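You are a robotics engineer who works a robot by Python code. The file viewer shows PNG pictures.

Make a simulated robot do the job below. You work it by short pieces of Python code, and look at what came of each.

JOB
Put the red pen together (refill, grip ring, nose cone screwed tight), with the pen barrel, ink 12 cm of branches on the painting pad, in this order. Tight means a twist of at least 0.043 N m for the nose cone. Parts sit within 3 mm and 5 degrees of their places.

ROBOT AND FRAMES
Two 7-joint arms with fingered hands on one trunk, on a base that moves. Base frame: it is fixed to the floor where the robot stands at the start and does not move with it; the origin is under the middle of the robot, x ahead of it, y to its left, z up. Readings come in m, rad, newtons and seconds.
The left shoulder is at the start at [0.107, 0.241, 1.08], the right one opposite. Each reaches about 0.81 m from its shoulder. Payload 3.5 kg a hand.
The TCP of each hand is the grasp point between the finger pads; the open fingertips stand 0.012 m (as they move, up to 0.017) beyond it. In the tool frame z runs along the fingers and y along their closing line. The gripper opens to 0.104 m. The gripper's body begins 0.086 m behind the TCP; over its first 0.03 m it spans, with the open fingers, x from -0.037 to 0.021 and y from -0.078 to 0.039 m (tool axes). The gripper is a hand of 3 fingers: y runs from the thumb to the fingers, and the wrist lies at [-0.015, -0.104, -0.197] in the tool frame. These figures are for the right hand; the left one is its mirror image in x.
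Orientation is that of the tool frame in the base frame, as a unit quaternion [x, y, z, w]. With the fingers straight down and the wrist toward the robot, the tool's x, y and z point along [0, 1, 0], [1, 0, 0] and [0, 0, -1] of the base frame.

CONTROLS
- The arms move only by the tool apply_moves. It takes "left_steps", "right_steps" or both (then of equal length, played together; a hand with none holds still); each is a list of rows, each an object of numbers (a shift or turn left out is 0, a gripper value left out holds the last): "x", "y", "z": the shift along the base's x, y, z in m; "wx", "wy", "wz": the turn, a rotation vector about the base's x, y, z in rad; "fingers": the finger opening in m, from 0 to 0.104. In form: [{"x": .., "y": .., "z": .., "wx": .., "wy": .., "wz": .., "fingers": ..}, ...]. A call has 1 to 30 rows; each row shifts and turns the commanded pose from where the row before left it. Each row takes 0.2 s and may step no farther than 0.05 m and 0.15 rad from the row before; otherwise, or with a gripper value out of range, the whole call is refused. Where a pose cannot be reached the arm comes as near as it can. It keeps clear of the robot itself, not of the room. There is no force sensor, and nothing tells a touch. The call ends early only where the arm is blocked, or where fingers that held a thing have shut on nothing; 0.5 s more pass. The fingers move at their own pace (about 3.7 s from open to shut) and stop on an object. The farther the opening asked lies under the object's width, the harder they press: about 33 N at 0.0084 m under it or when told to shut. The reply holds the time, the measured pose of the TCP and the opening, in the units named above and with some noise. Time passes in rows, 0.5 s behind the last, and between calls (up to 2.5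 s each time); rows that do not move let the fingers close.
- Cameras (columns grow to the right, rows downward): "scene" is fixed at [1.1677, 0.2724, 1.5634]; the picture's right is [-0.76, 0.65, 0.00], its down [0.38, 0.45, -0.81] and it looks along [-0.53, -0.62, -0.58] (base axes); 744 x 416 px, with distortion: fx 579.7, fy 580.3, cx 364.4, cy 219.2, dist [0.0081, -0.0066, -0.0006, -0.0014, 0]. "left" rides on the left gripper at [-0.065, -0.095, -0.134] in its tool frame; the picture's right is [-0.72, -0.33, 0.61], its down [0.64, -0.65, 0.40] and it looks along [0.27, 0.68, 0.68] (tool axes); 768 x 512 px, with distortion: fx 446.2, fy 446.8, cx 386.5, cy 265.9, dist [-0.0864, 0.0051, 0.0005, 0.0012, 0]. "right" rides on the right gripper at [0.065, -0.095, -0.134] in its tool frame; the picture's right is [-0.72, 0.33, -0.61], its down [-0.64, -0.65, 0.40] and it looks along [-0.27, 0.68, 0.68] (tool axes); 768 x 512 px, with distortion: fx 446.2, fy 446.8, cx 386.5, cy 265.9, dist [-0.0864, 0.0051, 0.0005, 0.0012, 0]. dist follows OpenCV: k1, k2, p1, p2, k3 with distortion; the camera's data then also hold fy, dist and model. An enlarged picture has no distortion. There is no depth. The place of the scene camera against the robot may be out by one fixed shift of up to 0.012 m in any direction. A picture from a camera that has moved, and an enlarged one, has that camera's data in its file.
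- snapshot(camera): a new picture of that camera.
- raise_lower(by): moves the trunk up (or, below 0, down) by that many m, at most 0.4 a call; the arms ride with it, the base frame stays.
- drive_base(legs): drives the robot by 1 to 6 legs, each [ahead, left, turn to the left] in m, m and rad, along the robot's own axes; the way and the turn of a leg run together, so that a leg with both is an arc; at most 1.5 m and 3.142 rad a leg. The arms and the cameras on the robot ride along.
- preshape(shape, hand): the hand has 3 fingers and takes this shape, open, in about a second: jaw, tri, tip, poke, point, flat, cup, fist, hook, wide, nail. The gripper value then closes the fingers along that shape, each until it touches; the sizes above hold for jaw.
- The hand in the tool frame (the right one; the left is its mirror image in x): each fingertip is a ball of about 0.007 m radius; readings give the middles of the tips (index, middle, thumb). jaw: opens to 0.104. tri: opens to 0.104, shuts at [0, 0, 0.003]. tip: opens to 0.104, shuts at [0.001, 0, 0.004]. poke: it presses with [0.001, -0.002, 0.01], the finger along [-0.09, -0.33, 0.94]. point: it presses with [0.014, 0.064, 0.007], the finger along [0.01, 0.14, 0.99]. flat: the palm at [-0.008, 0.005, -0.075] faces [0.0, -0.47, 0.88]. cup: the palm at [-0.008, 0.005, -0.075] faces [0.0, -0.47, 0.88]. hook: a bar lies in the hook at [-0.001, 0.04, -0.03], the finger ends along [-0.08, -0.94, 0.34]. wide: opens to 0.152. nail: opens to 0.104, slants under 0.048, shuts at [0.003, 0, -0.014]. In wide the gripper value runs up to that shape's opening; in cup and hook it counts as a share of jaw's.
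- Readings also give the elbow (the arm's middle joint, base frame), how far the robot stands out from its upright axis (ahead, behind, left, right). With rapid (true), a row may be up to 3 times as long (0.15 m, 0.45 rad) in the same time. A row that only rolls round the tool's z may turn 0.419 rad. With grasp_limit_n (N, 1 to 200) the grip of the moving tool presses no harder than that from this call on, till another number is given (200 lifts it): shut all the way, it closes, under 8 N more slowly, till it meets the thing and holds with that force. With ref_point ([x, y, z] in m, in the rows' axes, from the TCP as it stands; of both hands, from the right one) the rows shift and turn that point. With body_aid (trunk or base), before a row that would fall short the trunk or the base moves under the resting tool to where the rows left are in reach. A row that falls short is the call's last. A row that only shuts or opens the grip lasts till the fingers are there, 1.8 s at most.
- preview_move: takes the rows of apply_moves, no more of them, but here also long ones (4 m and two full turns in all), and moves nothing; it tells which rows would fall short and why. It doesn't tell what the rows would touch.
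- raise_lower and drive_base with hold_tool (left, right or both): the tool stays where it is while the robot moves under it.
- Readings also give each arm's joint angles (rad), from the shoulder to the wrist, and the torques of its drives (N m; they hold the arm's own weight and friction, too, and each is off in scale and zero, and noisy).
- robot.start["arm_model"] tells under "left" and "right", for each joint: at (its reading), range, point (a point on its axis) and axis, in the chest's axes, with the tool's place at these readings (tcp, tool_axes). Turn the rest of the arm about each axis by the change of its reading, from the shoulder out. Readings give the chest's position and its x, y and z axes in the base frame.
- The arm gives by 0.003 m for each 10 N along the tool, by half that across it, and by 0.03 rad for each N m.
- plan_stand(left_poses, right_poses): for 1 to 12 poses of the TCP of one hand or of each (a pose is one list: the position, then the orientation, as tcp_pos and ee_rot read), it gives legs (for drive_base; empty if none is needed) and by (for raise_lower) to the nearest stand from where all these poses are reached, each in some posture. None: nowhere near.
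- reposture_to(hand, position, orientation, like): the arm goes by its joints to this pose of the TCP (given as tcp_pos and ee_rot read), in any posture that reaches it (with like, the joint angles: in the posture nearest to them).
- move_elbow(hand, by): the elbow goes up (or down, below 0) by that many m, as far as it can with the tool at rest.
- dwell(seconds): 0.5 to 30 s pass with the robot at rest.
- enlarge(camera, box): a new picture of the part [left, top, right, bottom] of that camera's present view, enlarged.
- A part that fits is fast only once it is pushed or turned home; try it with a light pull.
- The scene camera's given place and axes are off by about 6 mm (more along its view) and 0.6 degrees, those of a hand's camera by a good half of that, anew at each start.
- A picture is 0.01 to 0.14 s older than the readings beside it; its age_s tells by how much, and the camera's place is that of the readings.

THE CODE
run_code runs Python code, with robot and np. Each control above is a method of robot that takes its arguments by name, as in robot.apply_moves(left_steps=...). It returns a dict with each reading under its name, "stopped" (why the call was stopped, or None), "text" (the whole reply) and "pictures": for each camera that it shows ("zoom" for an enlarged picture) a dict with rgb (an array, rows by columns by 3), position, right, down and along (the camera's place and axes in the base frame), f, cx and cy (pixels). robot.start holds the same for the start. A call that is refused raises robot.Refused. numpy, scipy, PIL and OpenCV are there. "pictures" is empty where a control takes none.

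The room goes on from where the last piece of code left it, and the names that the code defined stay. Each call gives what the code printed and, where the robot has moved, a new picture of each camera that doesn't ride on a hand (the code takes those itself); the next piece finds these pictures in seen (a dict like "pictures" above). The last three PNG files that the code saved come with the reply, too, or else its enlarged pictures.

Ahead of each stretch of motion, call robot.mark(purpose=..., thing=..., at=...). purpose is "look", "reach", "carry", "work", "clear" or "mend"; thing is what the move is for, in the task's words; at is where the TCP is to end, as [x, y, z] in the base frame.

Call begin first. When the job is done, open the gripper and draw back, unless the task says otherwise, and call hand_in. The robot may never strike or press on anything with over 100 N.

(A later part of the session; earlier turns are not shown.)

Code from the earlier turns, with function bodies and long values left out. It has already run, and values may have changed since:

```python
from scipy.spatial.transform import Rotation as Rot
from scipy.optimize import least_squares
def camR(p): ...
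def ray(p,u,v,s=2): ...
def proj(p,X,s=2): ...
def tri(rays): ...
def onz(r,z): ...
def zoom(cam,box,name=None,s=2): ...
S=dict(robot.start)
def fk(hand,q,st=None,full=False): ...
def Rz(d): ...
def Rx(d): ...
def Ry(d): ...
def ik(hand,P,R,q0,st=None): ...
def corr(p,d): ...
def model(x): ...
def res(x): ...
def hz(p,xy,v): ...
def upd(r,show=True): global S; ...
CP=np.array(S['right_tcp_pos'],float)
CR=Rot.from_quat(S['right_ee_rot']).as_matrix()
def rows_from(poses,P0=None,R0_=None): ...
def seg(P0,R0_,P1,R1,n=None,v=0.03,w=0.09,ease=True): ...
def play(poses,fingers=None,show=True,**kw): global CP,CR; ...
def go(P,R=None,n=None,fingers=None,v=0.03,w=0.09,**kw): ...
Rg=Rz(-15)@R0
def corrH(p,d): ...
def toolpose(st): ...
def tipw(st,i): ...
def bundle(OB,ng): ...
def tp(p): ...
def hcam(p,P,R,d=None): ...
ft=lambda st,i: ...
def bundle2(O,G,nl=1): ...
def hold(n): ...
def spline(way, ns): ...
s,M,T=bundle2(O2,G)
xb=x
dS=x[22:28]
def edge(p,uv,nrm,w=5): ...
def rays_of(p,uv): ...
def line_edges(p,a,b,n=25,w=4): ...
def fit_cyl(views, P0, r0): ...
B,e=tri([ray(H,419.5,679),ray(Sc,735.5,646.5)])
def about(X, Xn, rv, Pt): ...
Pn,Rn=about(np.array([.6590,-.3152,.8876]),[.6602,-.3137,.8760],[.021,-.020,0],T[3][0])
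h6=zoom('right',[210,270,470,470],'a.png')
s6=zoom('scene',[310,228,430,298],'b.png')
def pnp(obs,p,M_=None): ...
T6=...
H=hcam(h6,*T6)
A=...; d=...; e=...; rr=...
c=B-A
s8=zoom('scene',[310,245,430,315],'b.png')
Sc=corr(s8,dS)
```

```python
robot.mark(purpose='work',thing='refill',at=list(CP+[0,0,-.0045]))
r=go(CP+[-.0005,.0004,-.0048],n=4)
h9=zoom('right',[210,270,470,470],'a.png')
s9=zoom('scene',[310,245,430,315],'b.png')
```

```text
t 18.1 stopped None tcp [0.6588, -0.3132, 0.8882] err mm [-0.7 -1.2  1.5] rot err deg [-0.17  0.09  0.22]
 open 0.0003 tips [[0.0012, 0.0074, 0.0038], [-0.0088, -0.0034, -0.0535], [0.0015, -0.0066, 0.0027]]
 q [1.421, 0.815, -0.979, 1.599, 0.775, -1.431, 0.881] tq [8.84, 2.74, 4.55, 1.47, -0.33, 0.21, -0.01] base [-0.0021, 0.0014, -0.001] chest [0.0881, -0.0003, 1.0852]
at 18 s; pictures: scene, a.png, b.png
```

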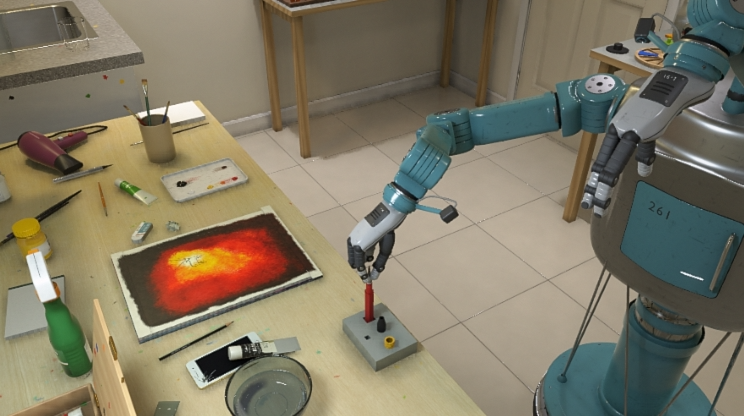

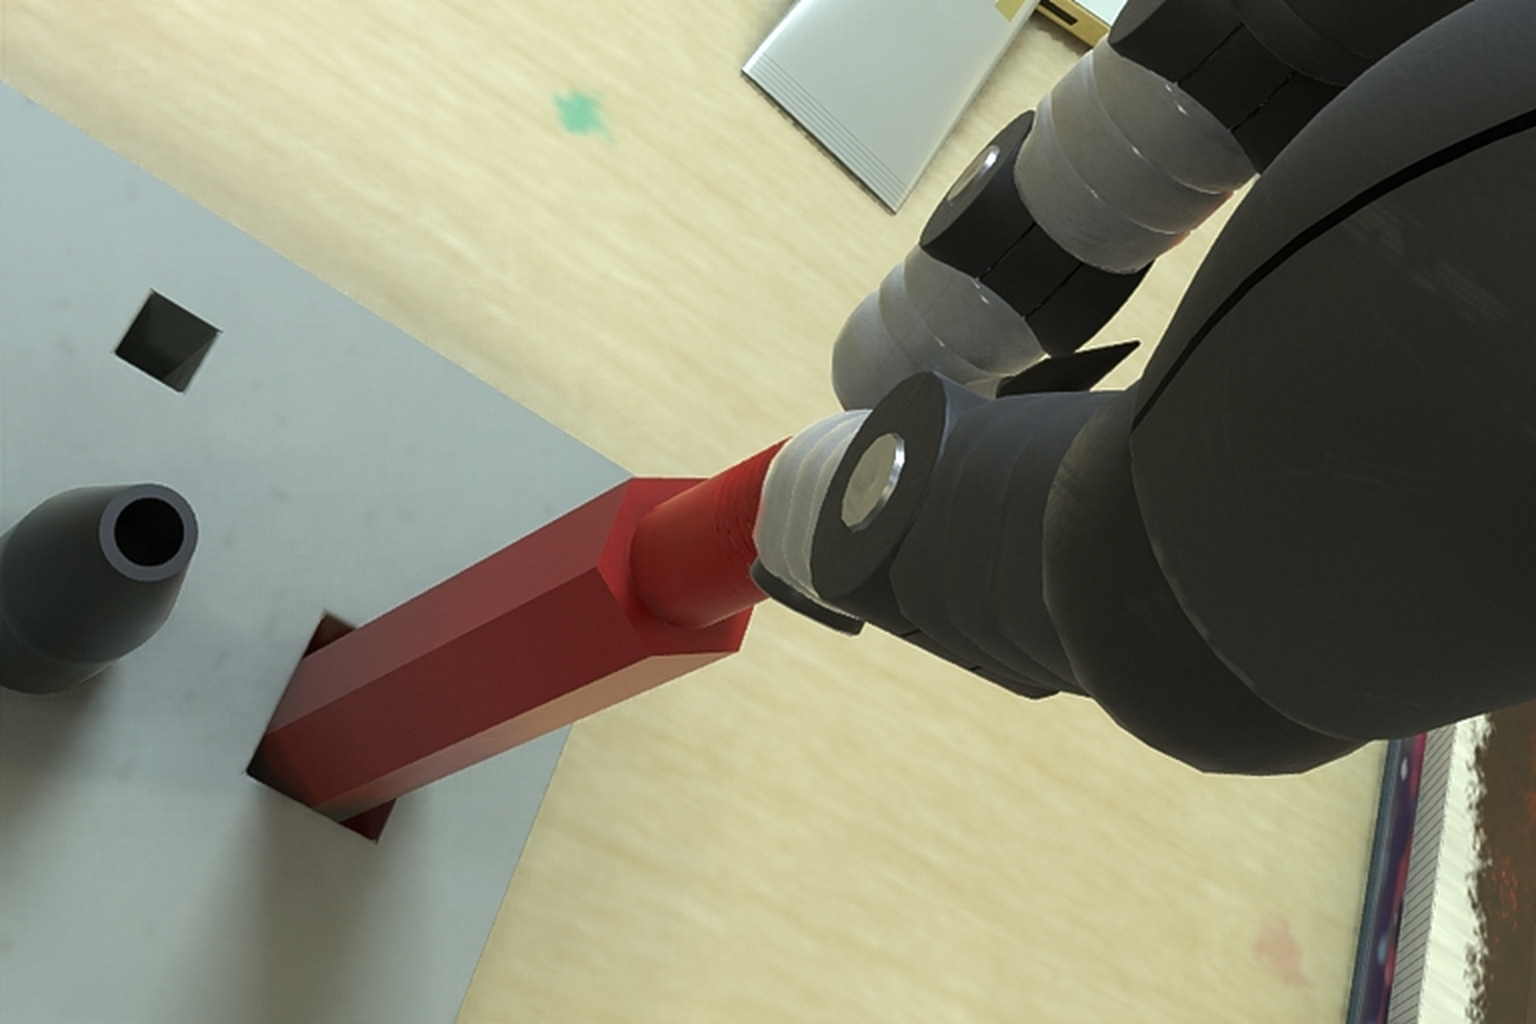

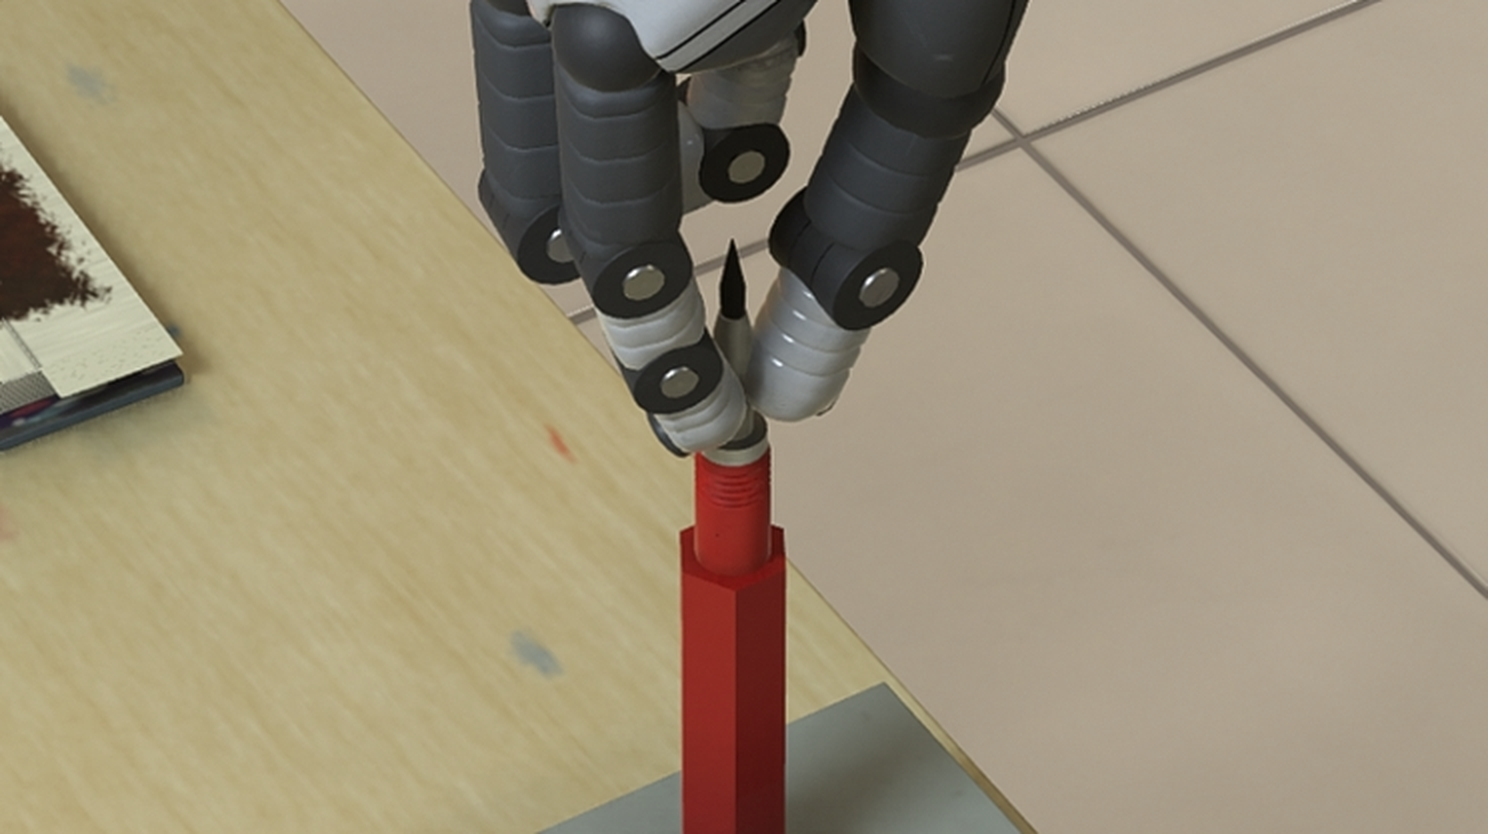

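```python
r=go(CP+[0,.0002,-.003],n=3)
s10=zoom('scene',[310,245,430,315],'a.png')
r=go(CP+[0,0,.008],n=4)
s11=zoom('scene',[310,245,430,315],'b.png')
```

```text
t 19.2 stopped None tcp [0.6583, -0.3118, 0.888] err mm [-1.2  0.   4.3] rot err deg [-0.17  0.09  0.22]
 open 0.0003 tips [[0.0011, 0.0069, 0.0048], [-0.0092, -0.003, -0.0569], [0.0015, -0.0066, 0.0027]]
 q [1.415, 0.817, -0.979, 1.606, 0.771, -1.429, 0.887] tq [7.91, 3.44, 3.72, 1.04, -0.1, -0.03, -0.07] base [-0.0021, 0.0014, -0.001] chest [0.0879, -0.0002, 1.0852]
t 20.4 stopped None tcp [0.6583, -0.3107, 0.8916] err mm [-1.2  1.1 -0.1] rot err deg [-0.24  0.18  0.22]
 open 0.0003 tips [[0.0012, 0.0075, 0.0044], [-0.0092, -0.0032, -0.0545], [-0.0001, -0.0067, 0.0025]]
 q [1.424, 0.813, -0.976, 1.606, 0.777, -1.443, 0.883] tq [10.29, 2.37, 5.26, 1.55, -0.47, 0.4, 0.0] base [-0.0021, 0.0014, -0.001] chest [0.0883, -0.0004, 1.0851]
at 20 s; pictures: scene, a.png, b.png
```

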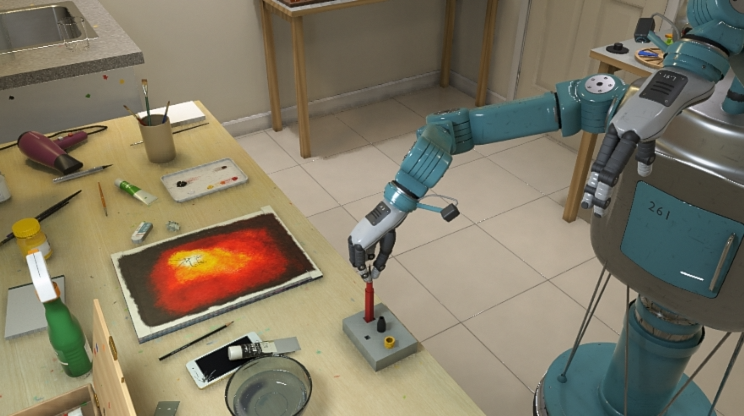

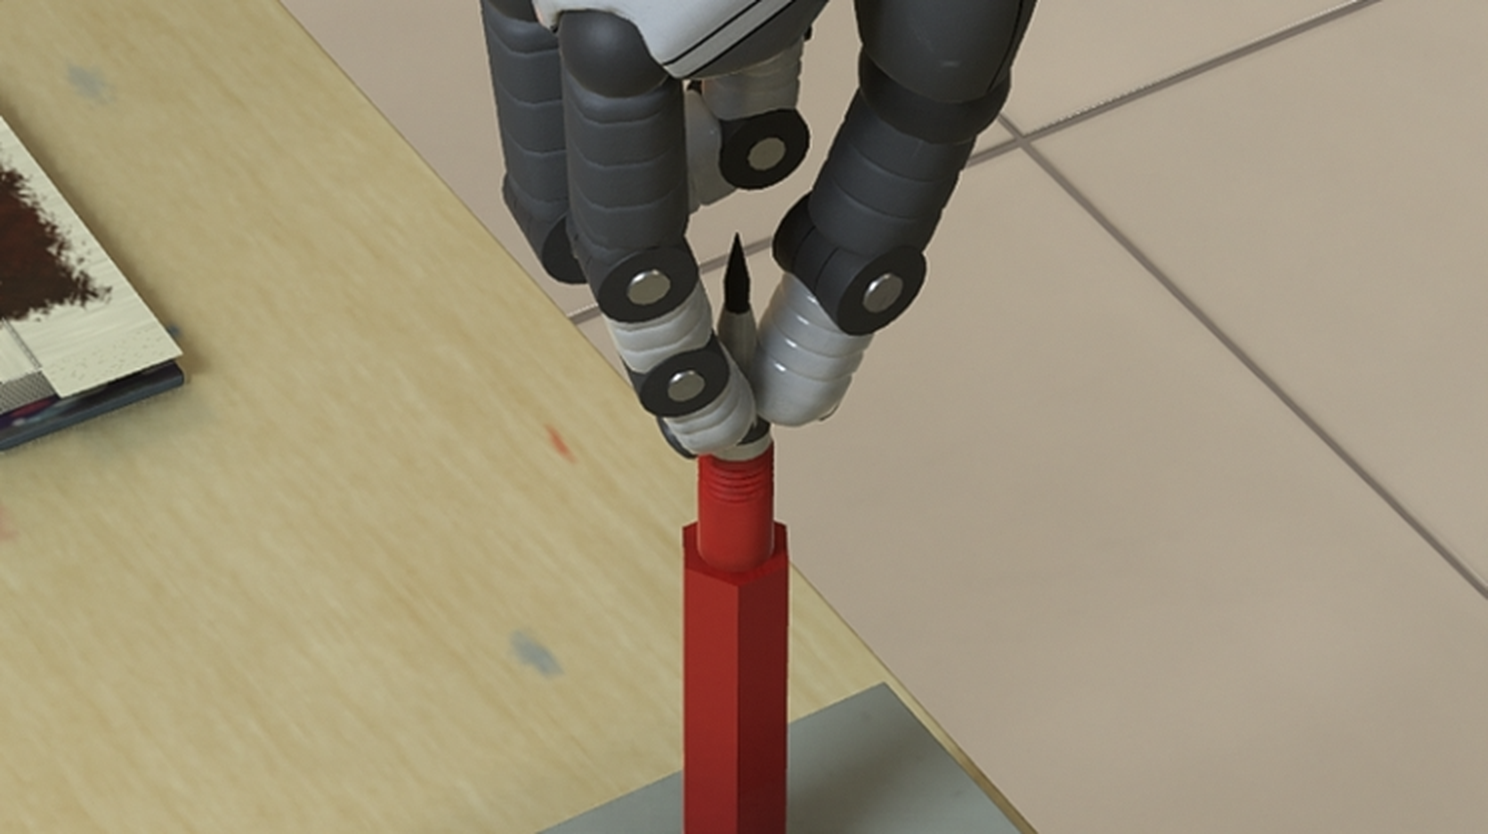

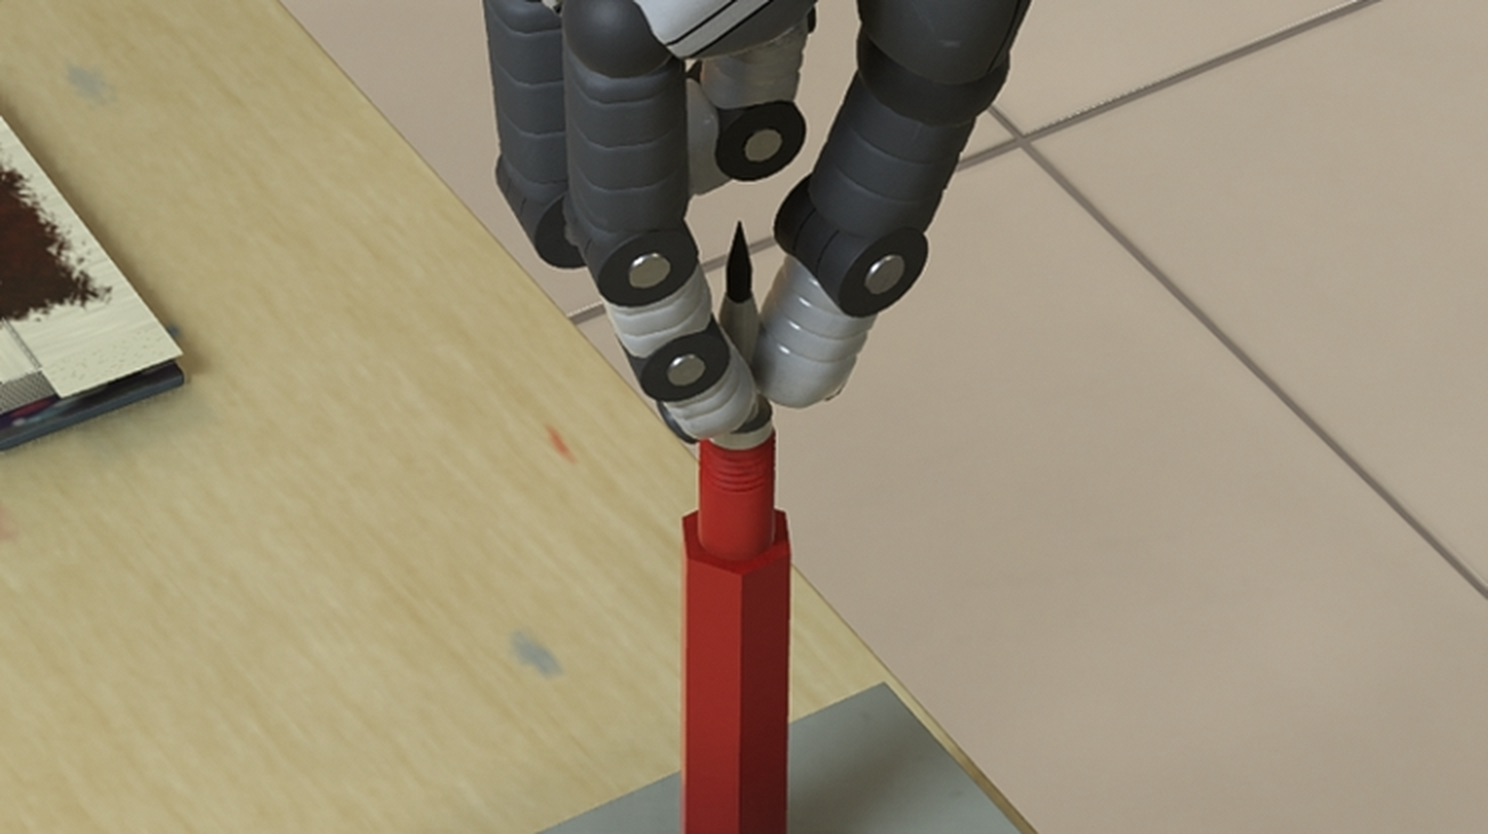

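```python
robot.mark(purpose='clear',thing='refill',at=[.66,-.312,.935])
ps=seg(CP,CR,CP+[.0004,-.0001,-.0028],CR,2)
r=play(ps+[ps[-1]],fingers={2:0.022})
s12=zoom('scene',[310,245,430,315],'c.png')
robot.mark(purpose='reach',thing='grip ring',at=[.676,-.24,.793])
r=play(spline([(CP+[0,0,.045],CR),(np.array([.672,-.255,.945]),Rg),(np.array([.6755,-.239,.92]),Rg)],[4,4,3]))
r=upd(robot.preshape(shape='tri',hand='right'))
r=go([.6755,-.239,.818],Rg,n=11,fingers=0.032)
S13=dict(S)
h13=zoom('right',[210,270,510,500],'a.png')
s13=zoom('scene',[330,290,450,360],'b.png')
```

```text
t 22.5 stopped None tcp [0.6585, -0.3125, 0.889] err mm [-1.4 -0.6  0.1] rot err deg [-0.24  0.18  0.22]
 open 0.0235 tips [[-0.0008, 0.0184, 0.0045], [-0.0086, -0.004, -0.0476], [0.0008, -0.0192, 0.0038]]
 q [1.421, 0.813, -0.976, 1.6, 0.773, -1.436, 0.881] tq [9.94, 3.05, 5.14, 1.7, -0.46, 0.35, 0.01] base [-0.0021, 0.0014, -0.001] chest [0.0882, -0.0004, 1.0852]
t 25.1 stopped None tcp [0.6737, -0.2384, 0.9208] err mm [-1.8  0.6  0.8] rot err deg [-0.34 -0.12  0.3 ]
 open 0.0235 tips [[-0.0008, 0.0184, 0.0045], [-0.0086, -0.004, -0.0476], [0.0008, -0.0192, 0.0038]]
 q [1.553, 0.604, -1.025, 1.501, 0.756, -1.576, 0.939] tq [10.39, 1.67, 5.06, 1.98, -0.46, 0.39, -0.02] base [-0.0021, 0.0014, -0.001] chest [0.0885, 0.0001, 1.0846]
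t 26.0 stopped None tcp [0.6737, -0.2385, 0.9209] err mm [-1.8  0.5  0.9] rot err deg [-0.34 -0.12  0.3 ]
 open 0.0965 tips [[0.008, 0.0561, 0.004], [-0.009, 0.0549, 0.0036], [-0.0004, -0.0593, 0.0021]]
 q [1.552, 0.604, -1.025, 1.501, 0.756, -1.576, 0.937] tq [10.96, 1.29, 4.91, 1.7, -0.48, 0.32, 0.02] base [-0.0021, 0.0014, -0.001] chest [0.0885, 0.0001, 1.0846]
t 28.6 stopped None tcp [0.6758, -0.2394, 0.8193] err mm [ 0.3 -0.4  1.3] rot err deg [-0.41 -0.03  0.21]
 open 0.0327 tips [[0.0088, 0.023, 0.0031], [-0.0097, 0.0241, 0.0038], [0.0002, -0.0233, 0.003]]
 q [1.374, 0.614, -1.089, 1.48, 0.641, -1.386, 1.007] tq [10.5, 1.52, 4.99, 2.24, -0.58, 0.35, 0.07] base [-0.0021, 0.0014, -0.001] chest [0.0882, -0.0014, 1.0858]
at 29 s; pictures: scene, c.png, a.png, b.png
```

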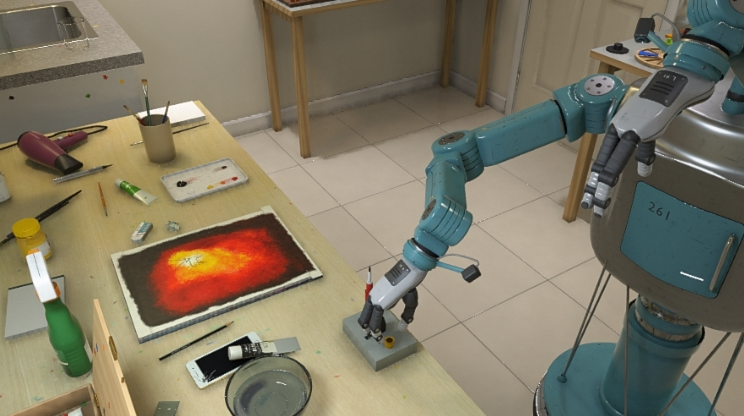

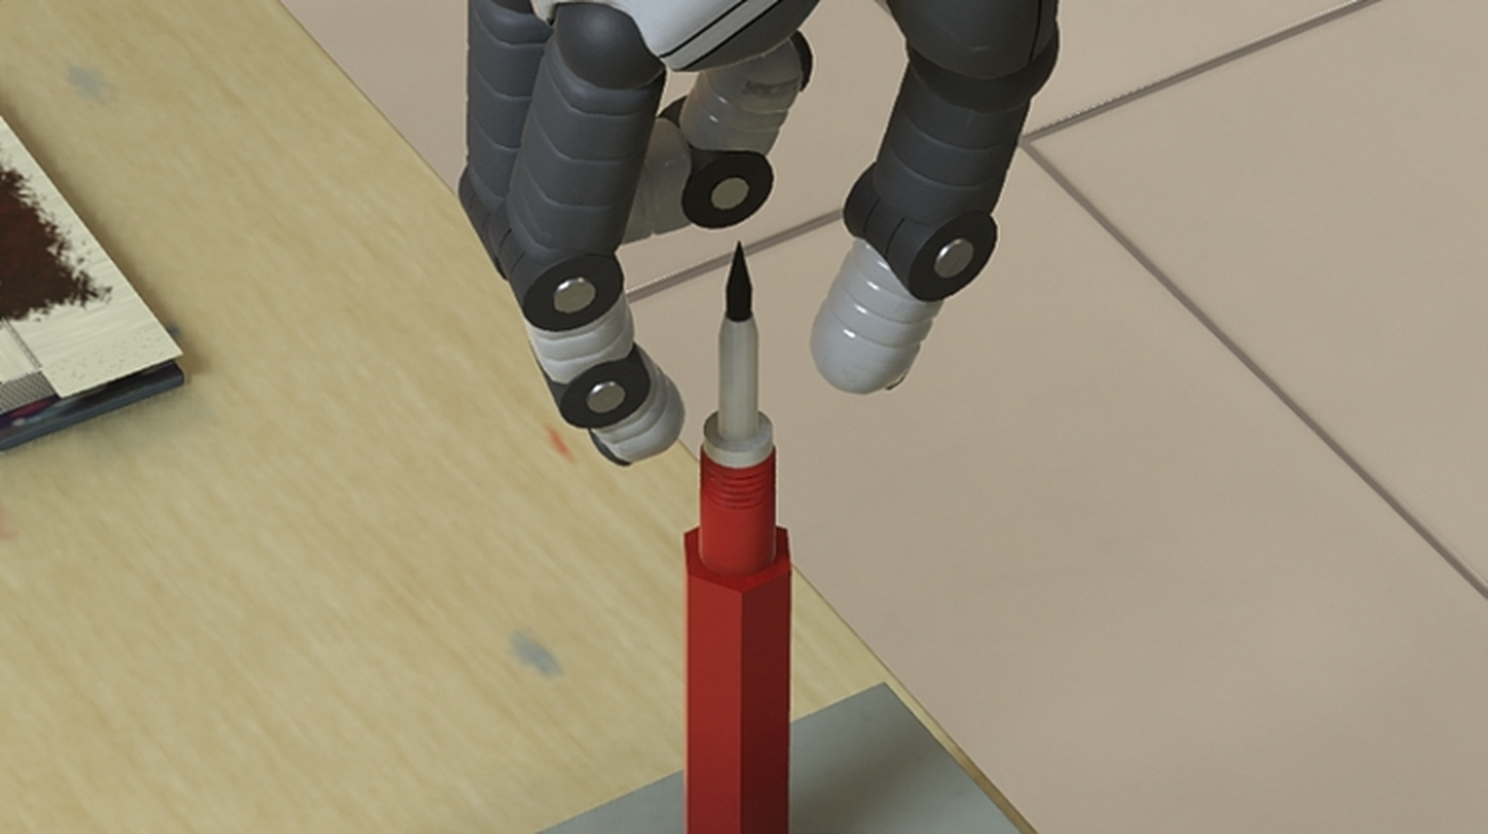

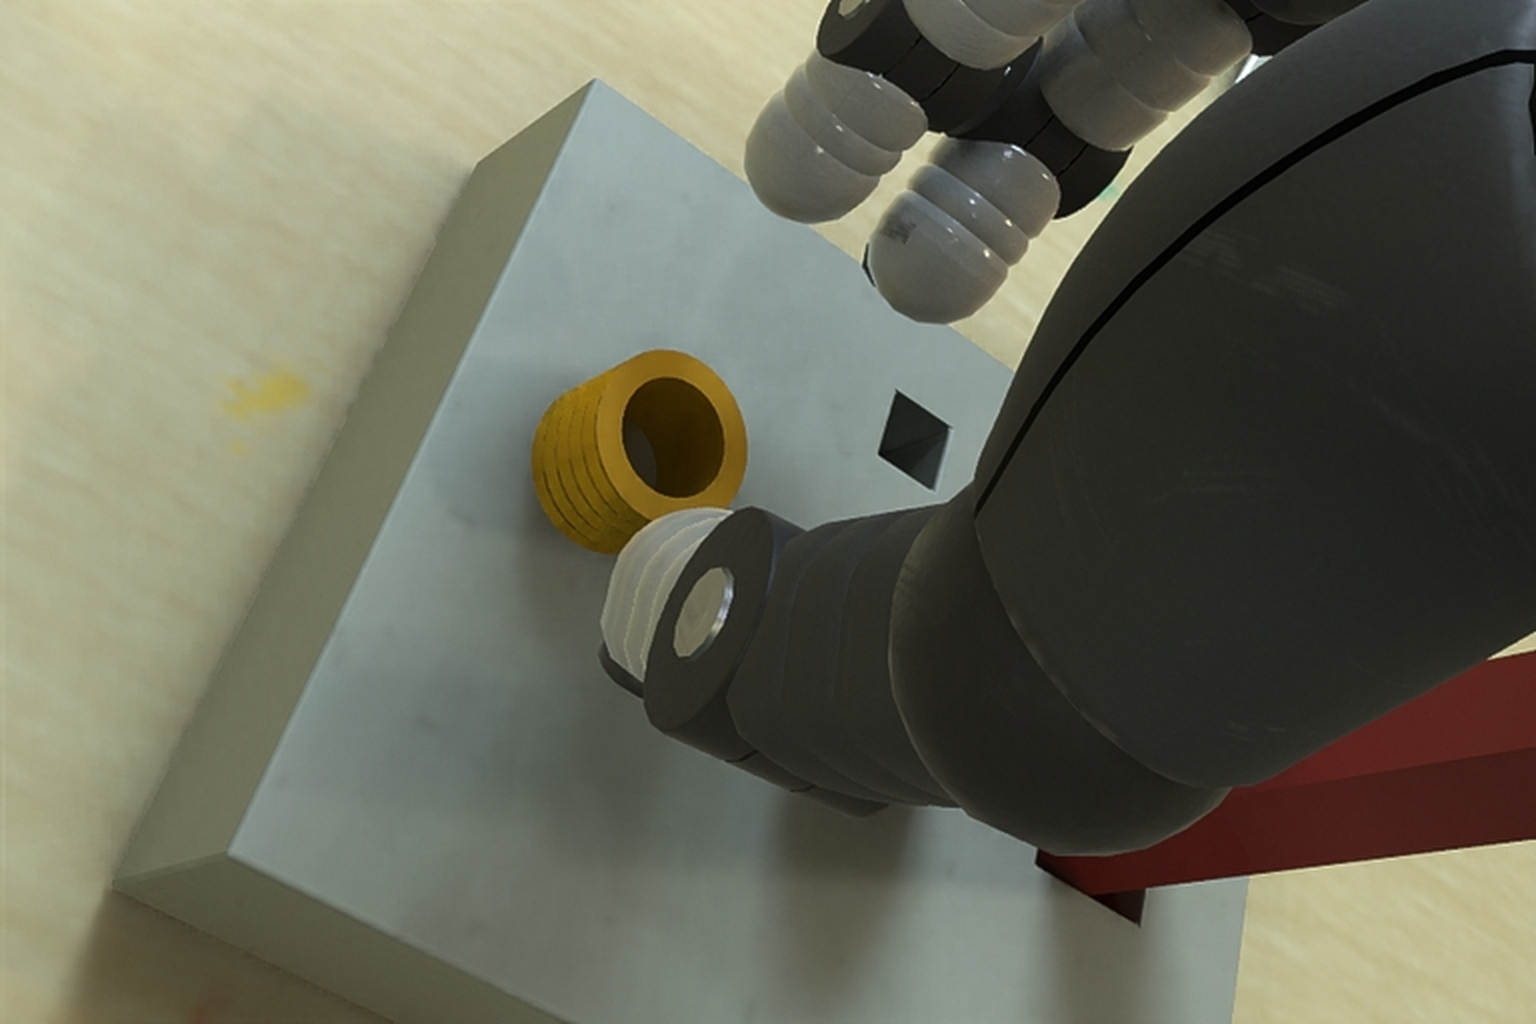

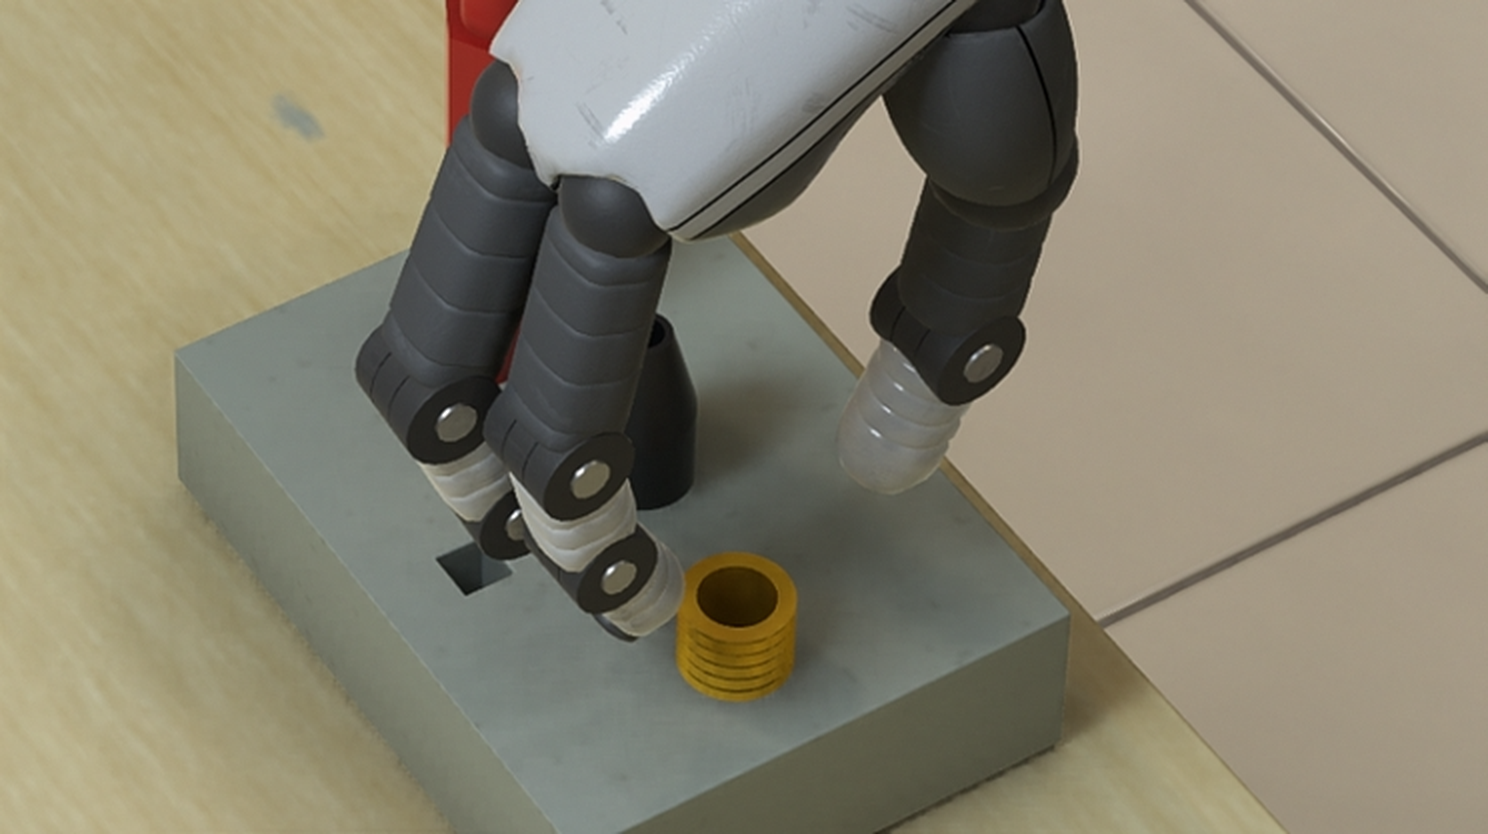

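```python
T13=pnp([('ring',673.5,437),('c_pp',597,78),('c_mp',228,853),('r_pp',896,388),('r_pm',953,426),('r_mm',935,492),('r_mp',877,455),('s_mm',1141,927),('s_mp',1033,864)],h13)
P,R=T13;print(R.T@(M['ring']-P))
tgt=np.r_[M['ring'][:2],.7932]-Rg@[-.0002,.0015,0]
r=go(CP+tgt-P,Rot.from_rotvec([.005,0,0]).as_matrix()@Rg,n=5,fingers=0.026)
h14=zoom('right',[210,270,510,500],'a.png')
s14=zoom('scene',[330,300,450,370],'b.png')
```

```text
pnp d [-0.0006 -0.0002  0.0009 -0.0074 -0.0011  0.004 ] res [-0.6 -0.5 -0.8  0.1 -0.4  0.3  1.6  1.6 -1.   0.7 -0.2 -0.5  1.7 -0.7 -2.  -1.3  2.1  0.6]
[-0.0002  0.0011  0.025 ]
t 29.9 stopped None tcp [0.675, -0.239, 0.7938] err mm [-0.1  0.   1.5] rot err deg [-0.24  0.32  0.14]
 open 0.026 tips [[0.0088, 0.0206, 0.004], [-0.0095, 0.0193, 0.0041], [-0.0007, -0.0207, 0.0035]]
 q [1.33, 0.607, -1.094, 1.452, 0.616, -1.335, 1.014] tq [10.12, 2.72, 4.83, 2.47, -0.49, 0.33, 0.01] base [-0.0021, 0.0014, -0.001] chest [0.0882, -0.0014, 1.0858]
at 30 s; pictures: scene, a.png, b.png
```

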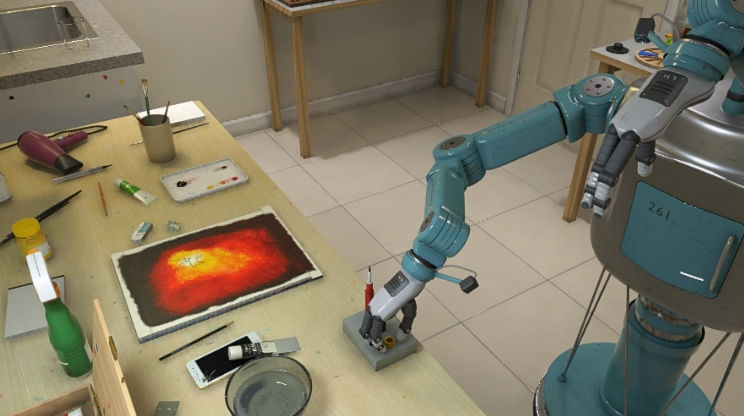

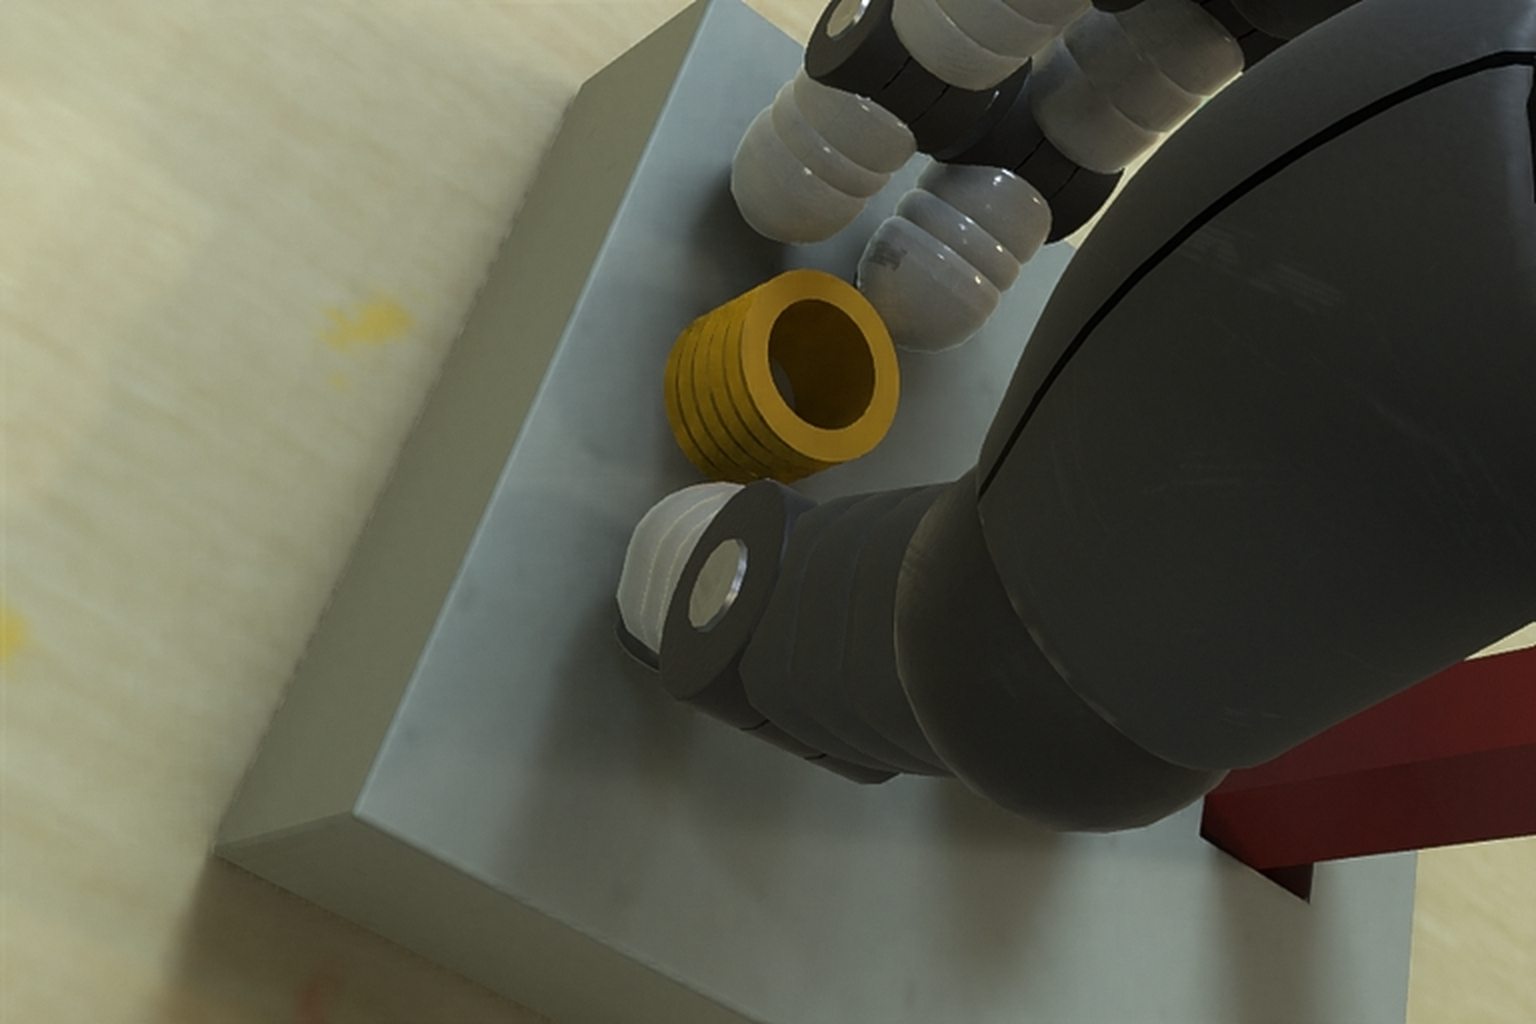

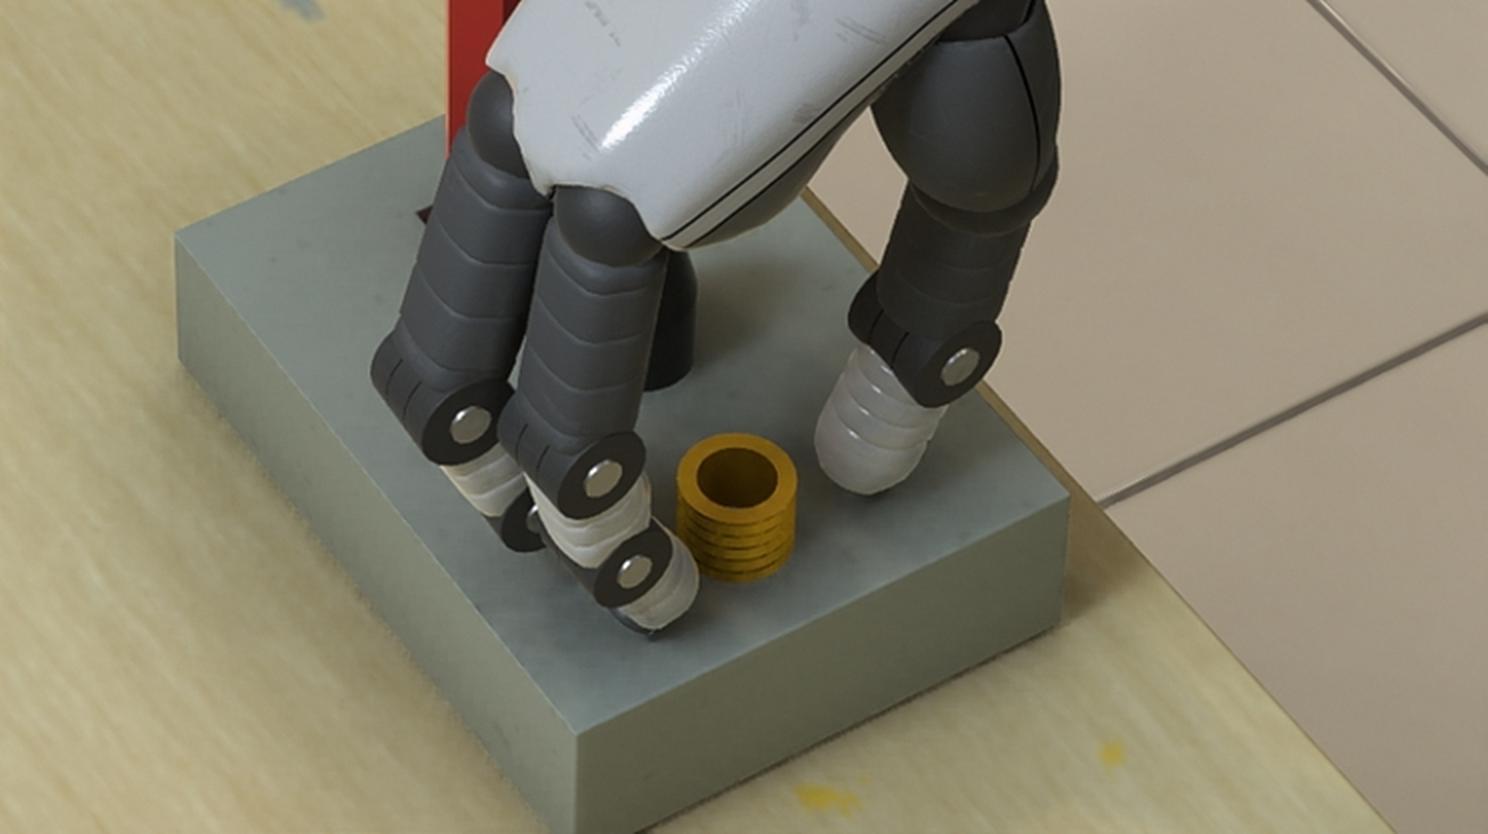

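```python
T14=pnp([('ring',821.5,364.5),('c_mp',355,815),('s_mm',1311,904),('s_mp',1199,835),('b_mp',214,850),('b_pp',581,85)],h14)
print(T14[1].T@(M['ring']-T14[0]))
r=play(hold(1),fingers=0.0,grasp_limit_n=7)
h15=zoom('right',[210,270,510,500],'a.png')
s15=zoom('scene',[330,300,450,370],'b.png')
```

```text
pnp d [-0.0006 -0.0003  0.0013 -0.0057  0.0044  0.0033] res [ 0.3 -0.2 -0.1 -0.3 -1.5 -1.7  1.8  0.5 -1.1  1.2  1.   0.6]
[-0.0001  0.0015 -0.0003]
t 31.4 stopped None tcp [0.6749, -0.2391, 0.7939] err mm [-0.2 -0.1  1.6] rot err deg [-0.17  0.23  0.14]
 open 0.0117 tips [[0.0082, 0.0104, 0.005], [-0.0091, 0.0122, 0.0041], [-0.0004, -0.013, 0.0012]]
 q [1.33, 0.607, -1.094, 1.454, 0.616, -1.337, 1.014] tq [10.37, 2.06, 5.05, 2.07, -0.49, 0.3, 0.02] base [-0.0021, 0.0014, -0.001] chest [0.0882, -0.0014, 1.0858]
at 31 s; pictures: scene, a.png, b.png
```

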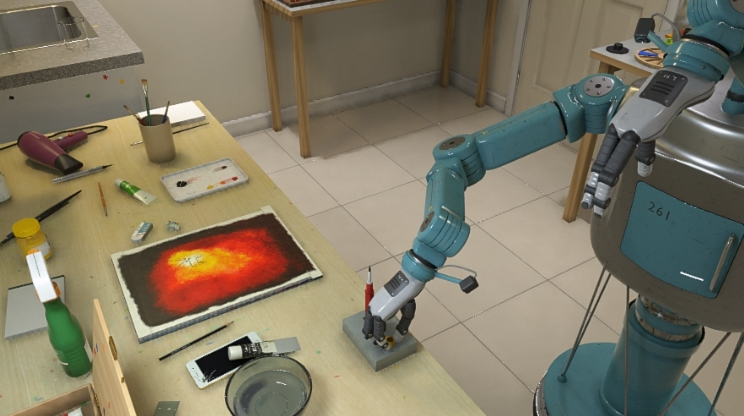

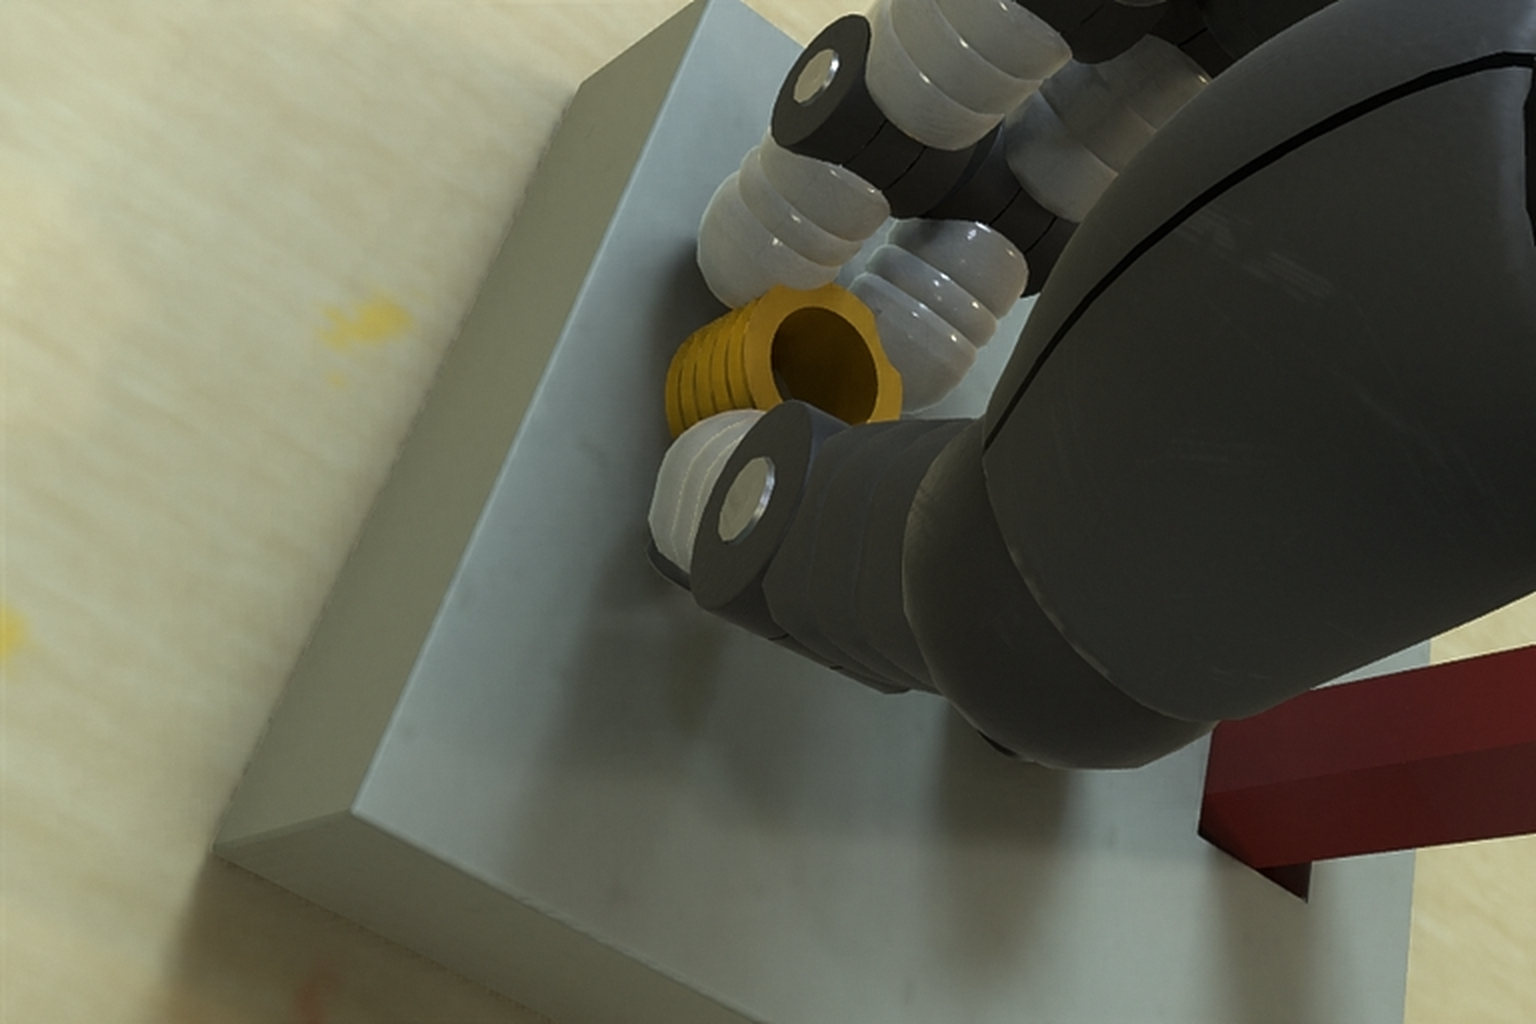

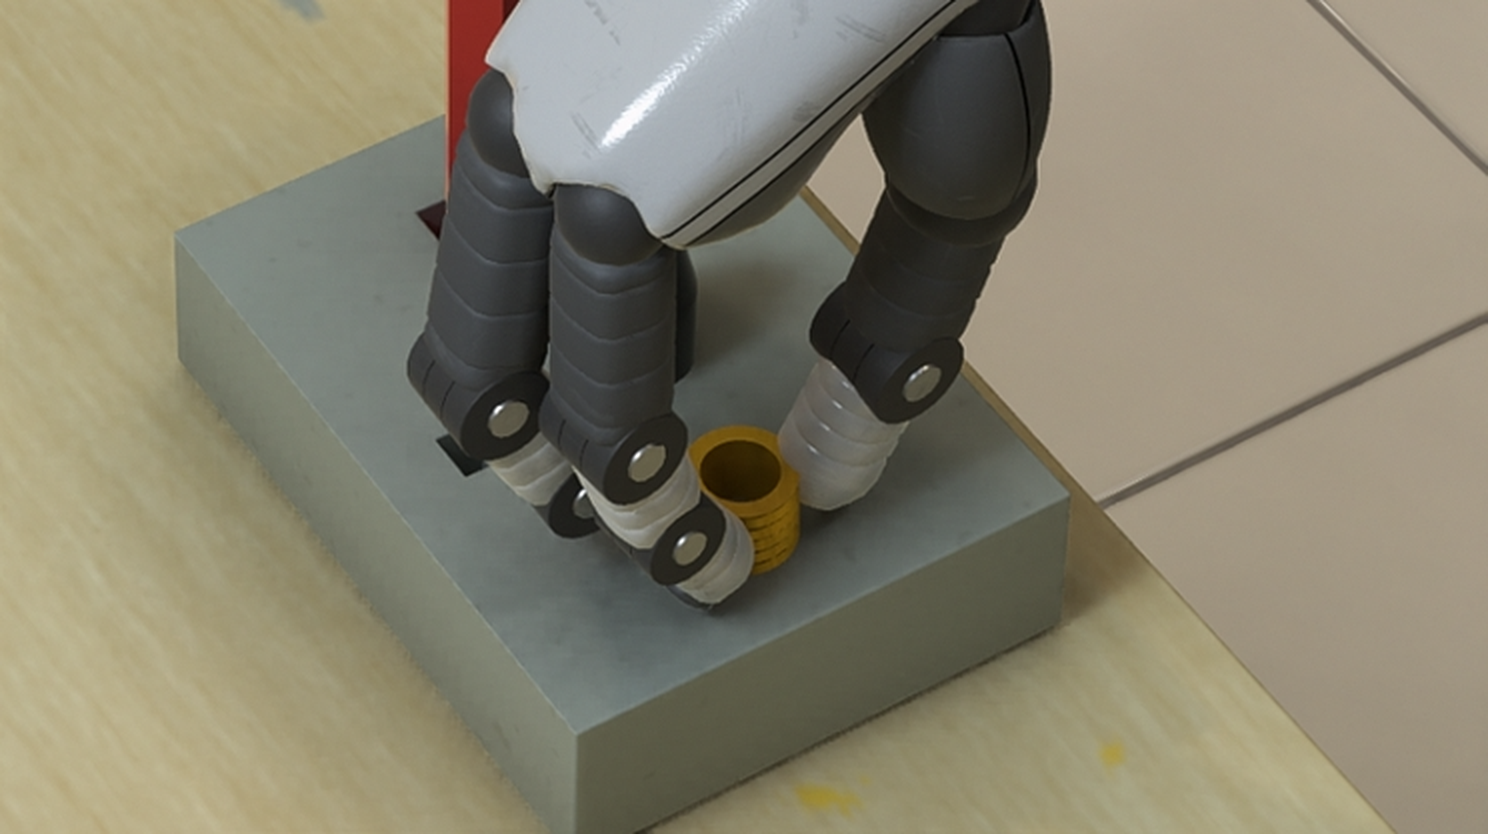

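```python
robot.mark(purpose='carry',thing='grip ring',at=[.66,-.313,.864])
Pb=np.array([.6598,-.3132,.934])
r=play(spline([(CP+[0,0,.02],CR),(np.array([.672,-.255,.915]),CR),(np.array([.662,-.303,.938]),CR),(Pb,CR)],[3,5,3,3]))
S16=dict(S)
h16=zoom('right',[210,270,470,470],'a.png')
s16=zoom('scene',[310,235,430,305],'b.png')
h16z=zoom('right',[310,310,438,395],'c.png')
```

```text
t 34.5 stopped None tcp [0.6601, -0.3115, 0.936] err mm [0.3 1.7 2. ] rot err deg [-0.24  0.32  0.14]
 open 0.0113 tips [[0.0089, 0.011, 0.0037], [-0.008, 0.0113, 0.0035], [0.0003, -0.0138, 0.0039]]
 q [1.543, 0.785, -0.976, 1.546, 0.857, -1.536, 0.827] tq [9.97, 2.48, 5.07, 1.77, -0.51, 0.42, 0.02] base [-0.0021, 0.0014, -0.001] chest [0.0882, -0.0014, 1.086]
at 35 s; pictures: scene, a.png, b.png, c.png
```

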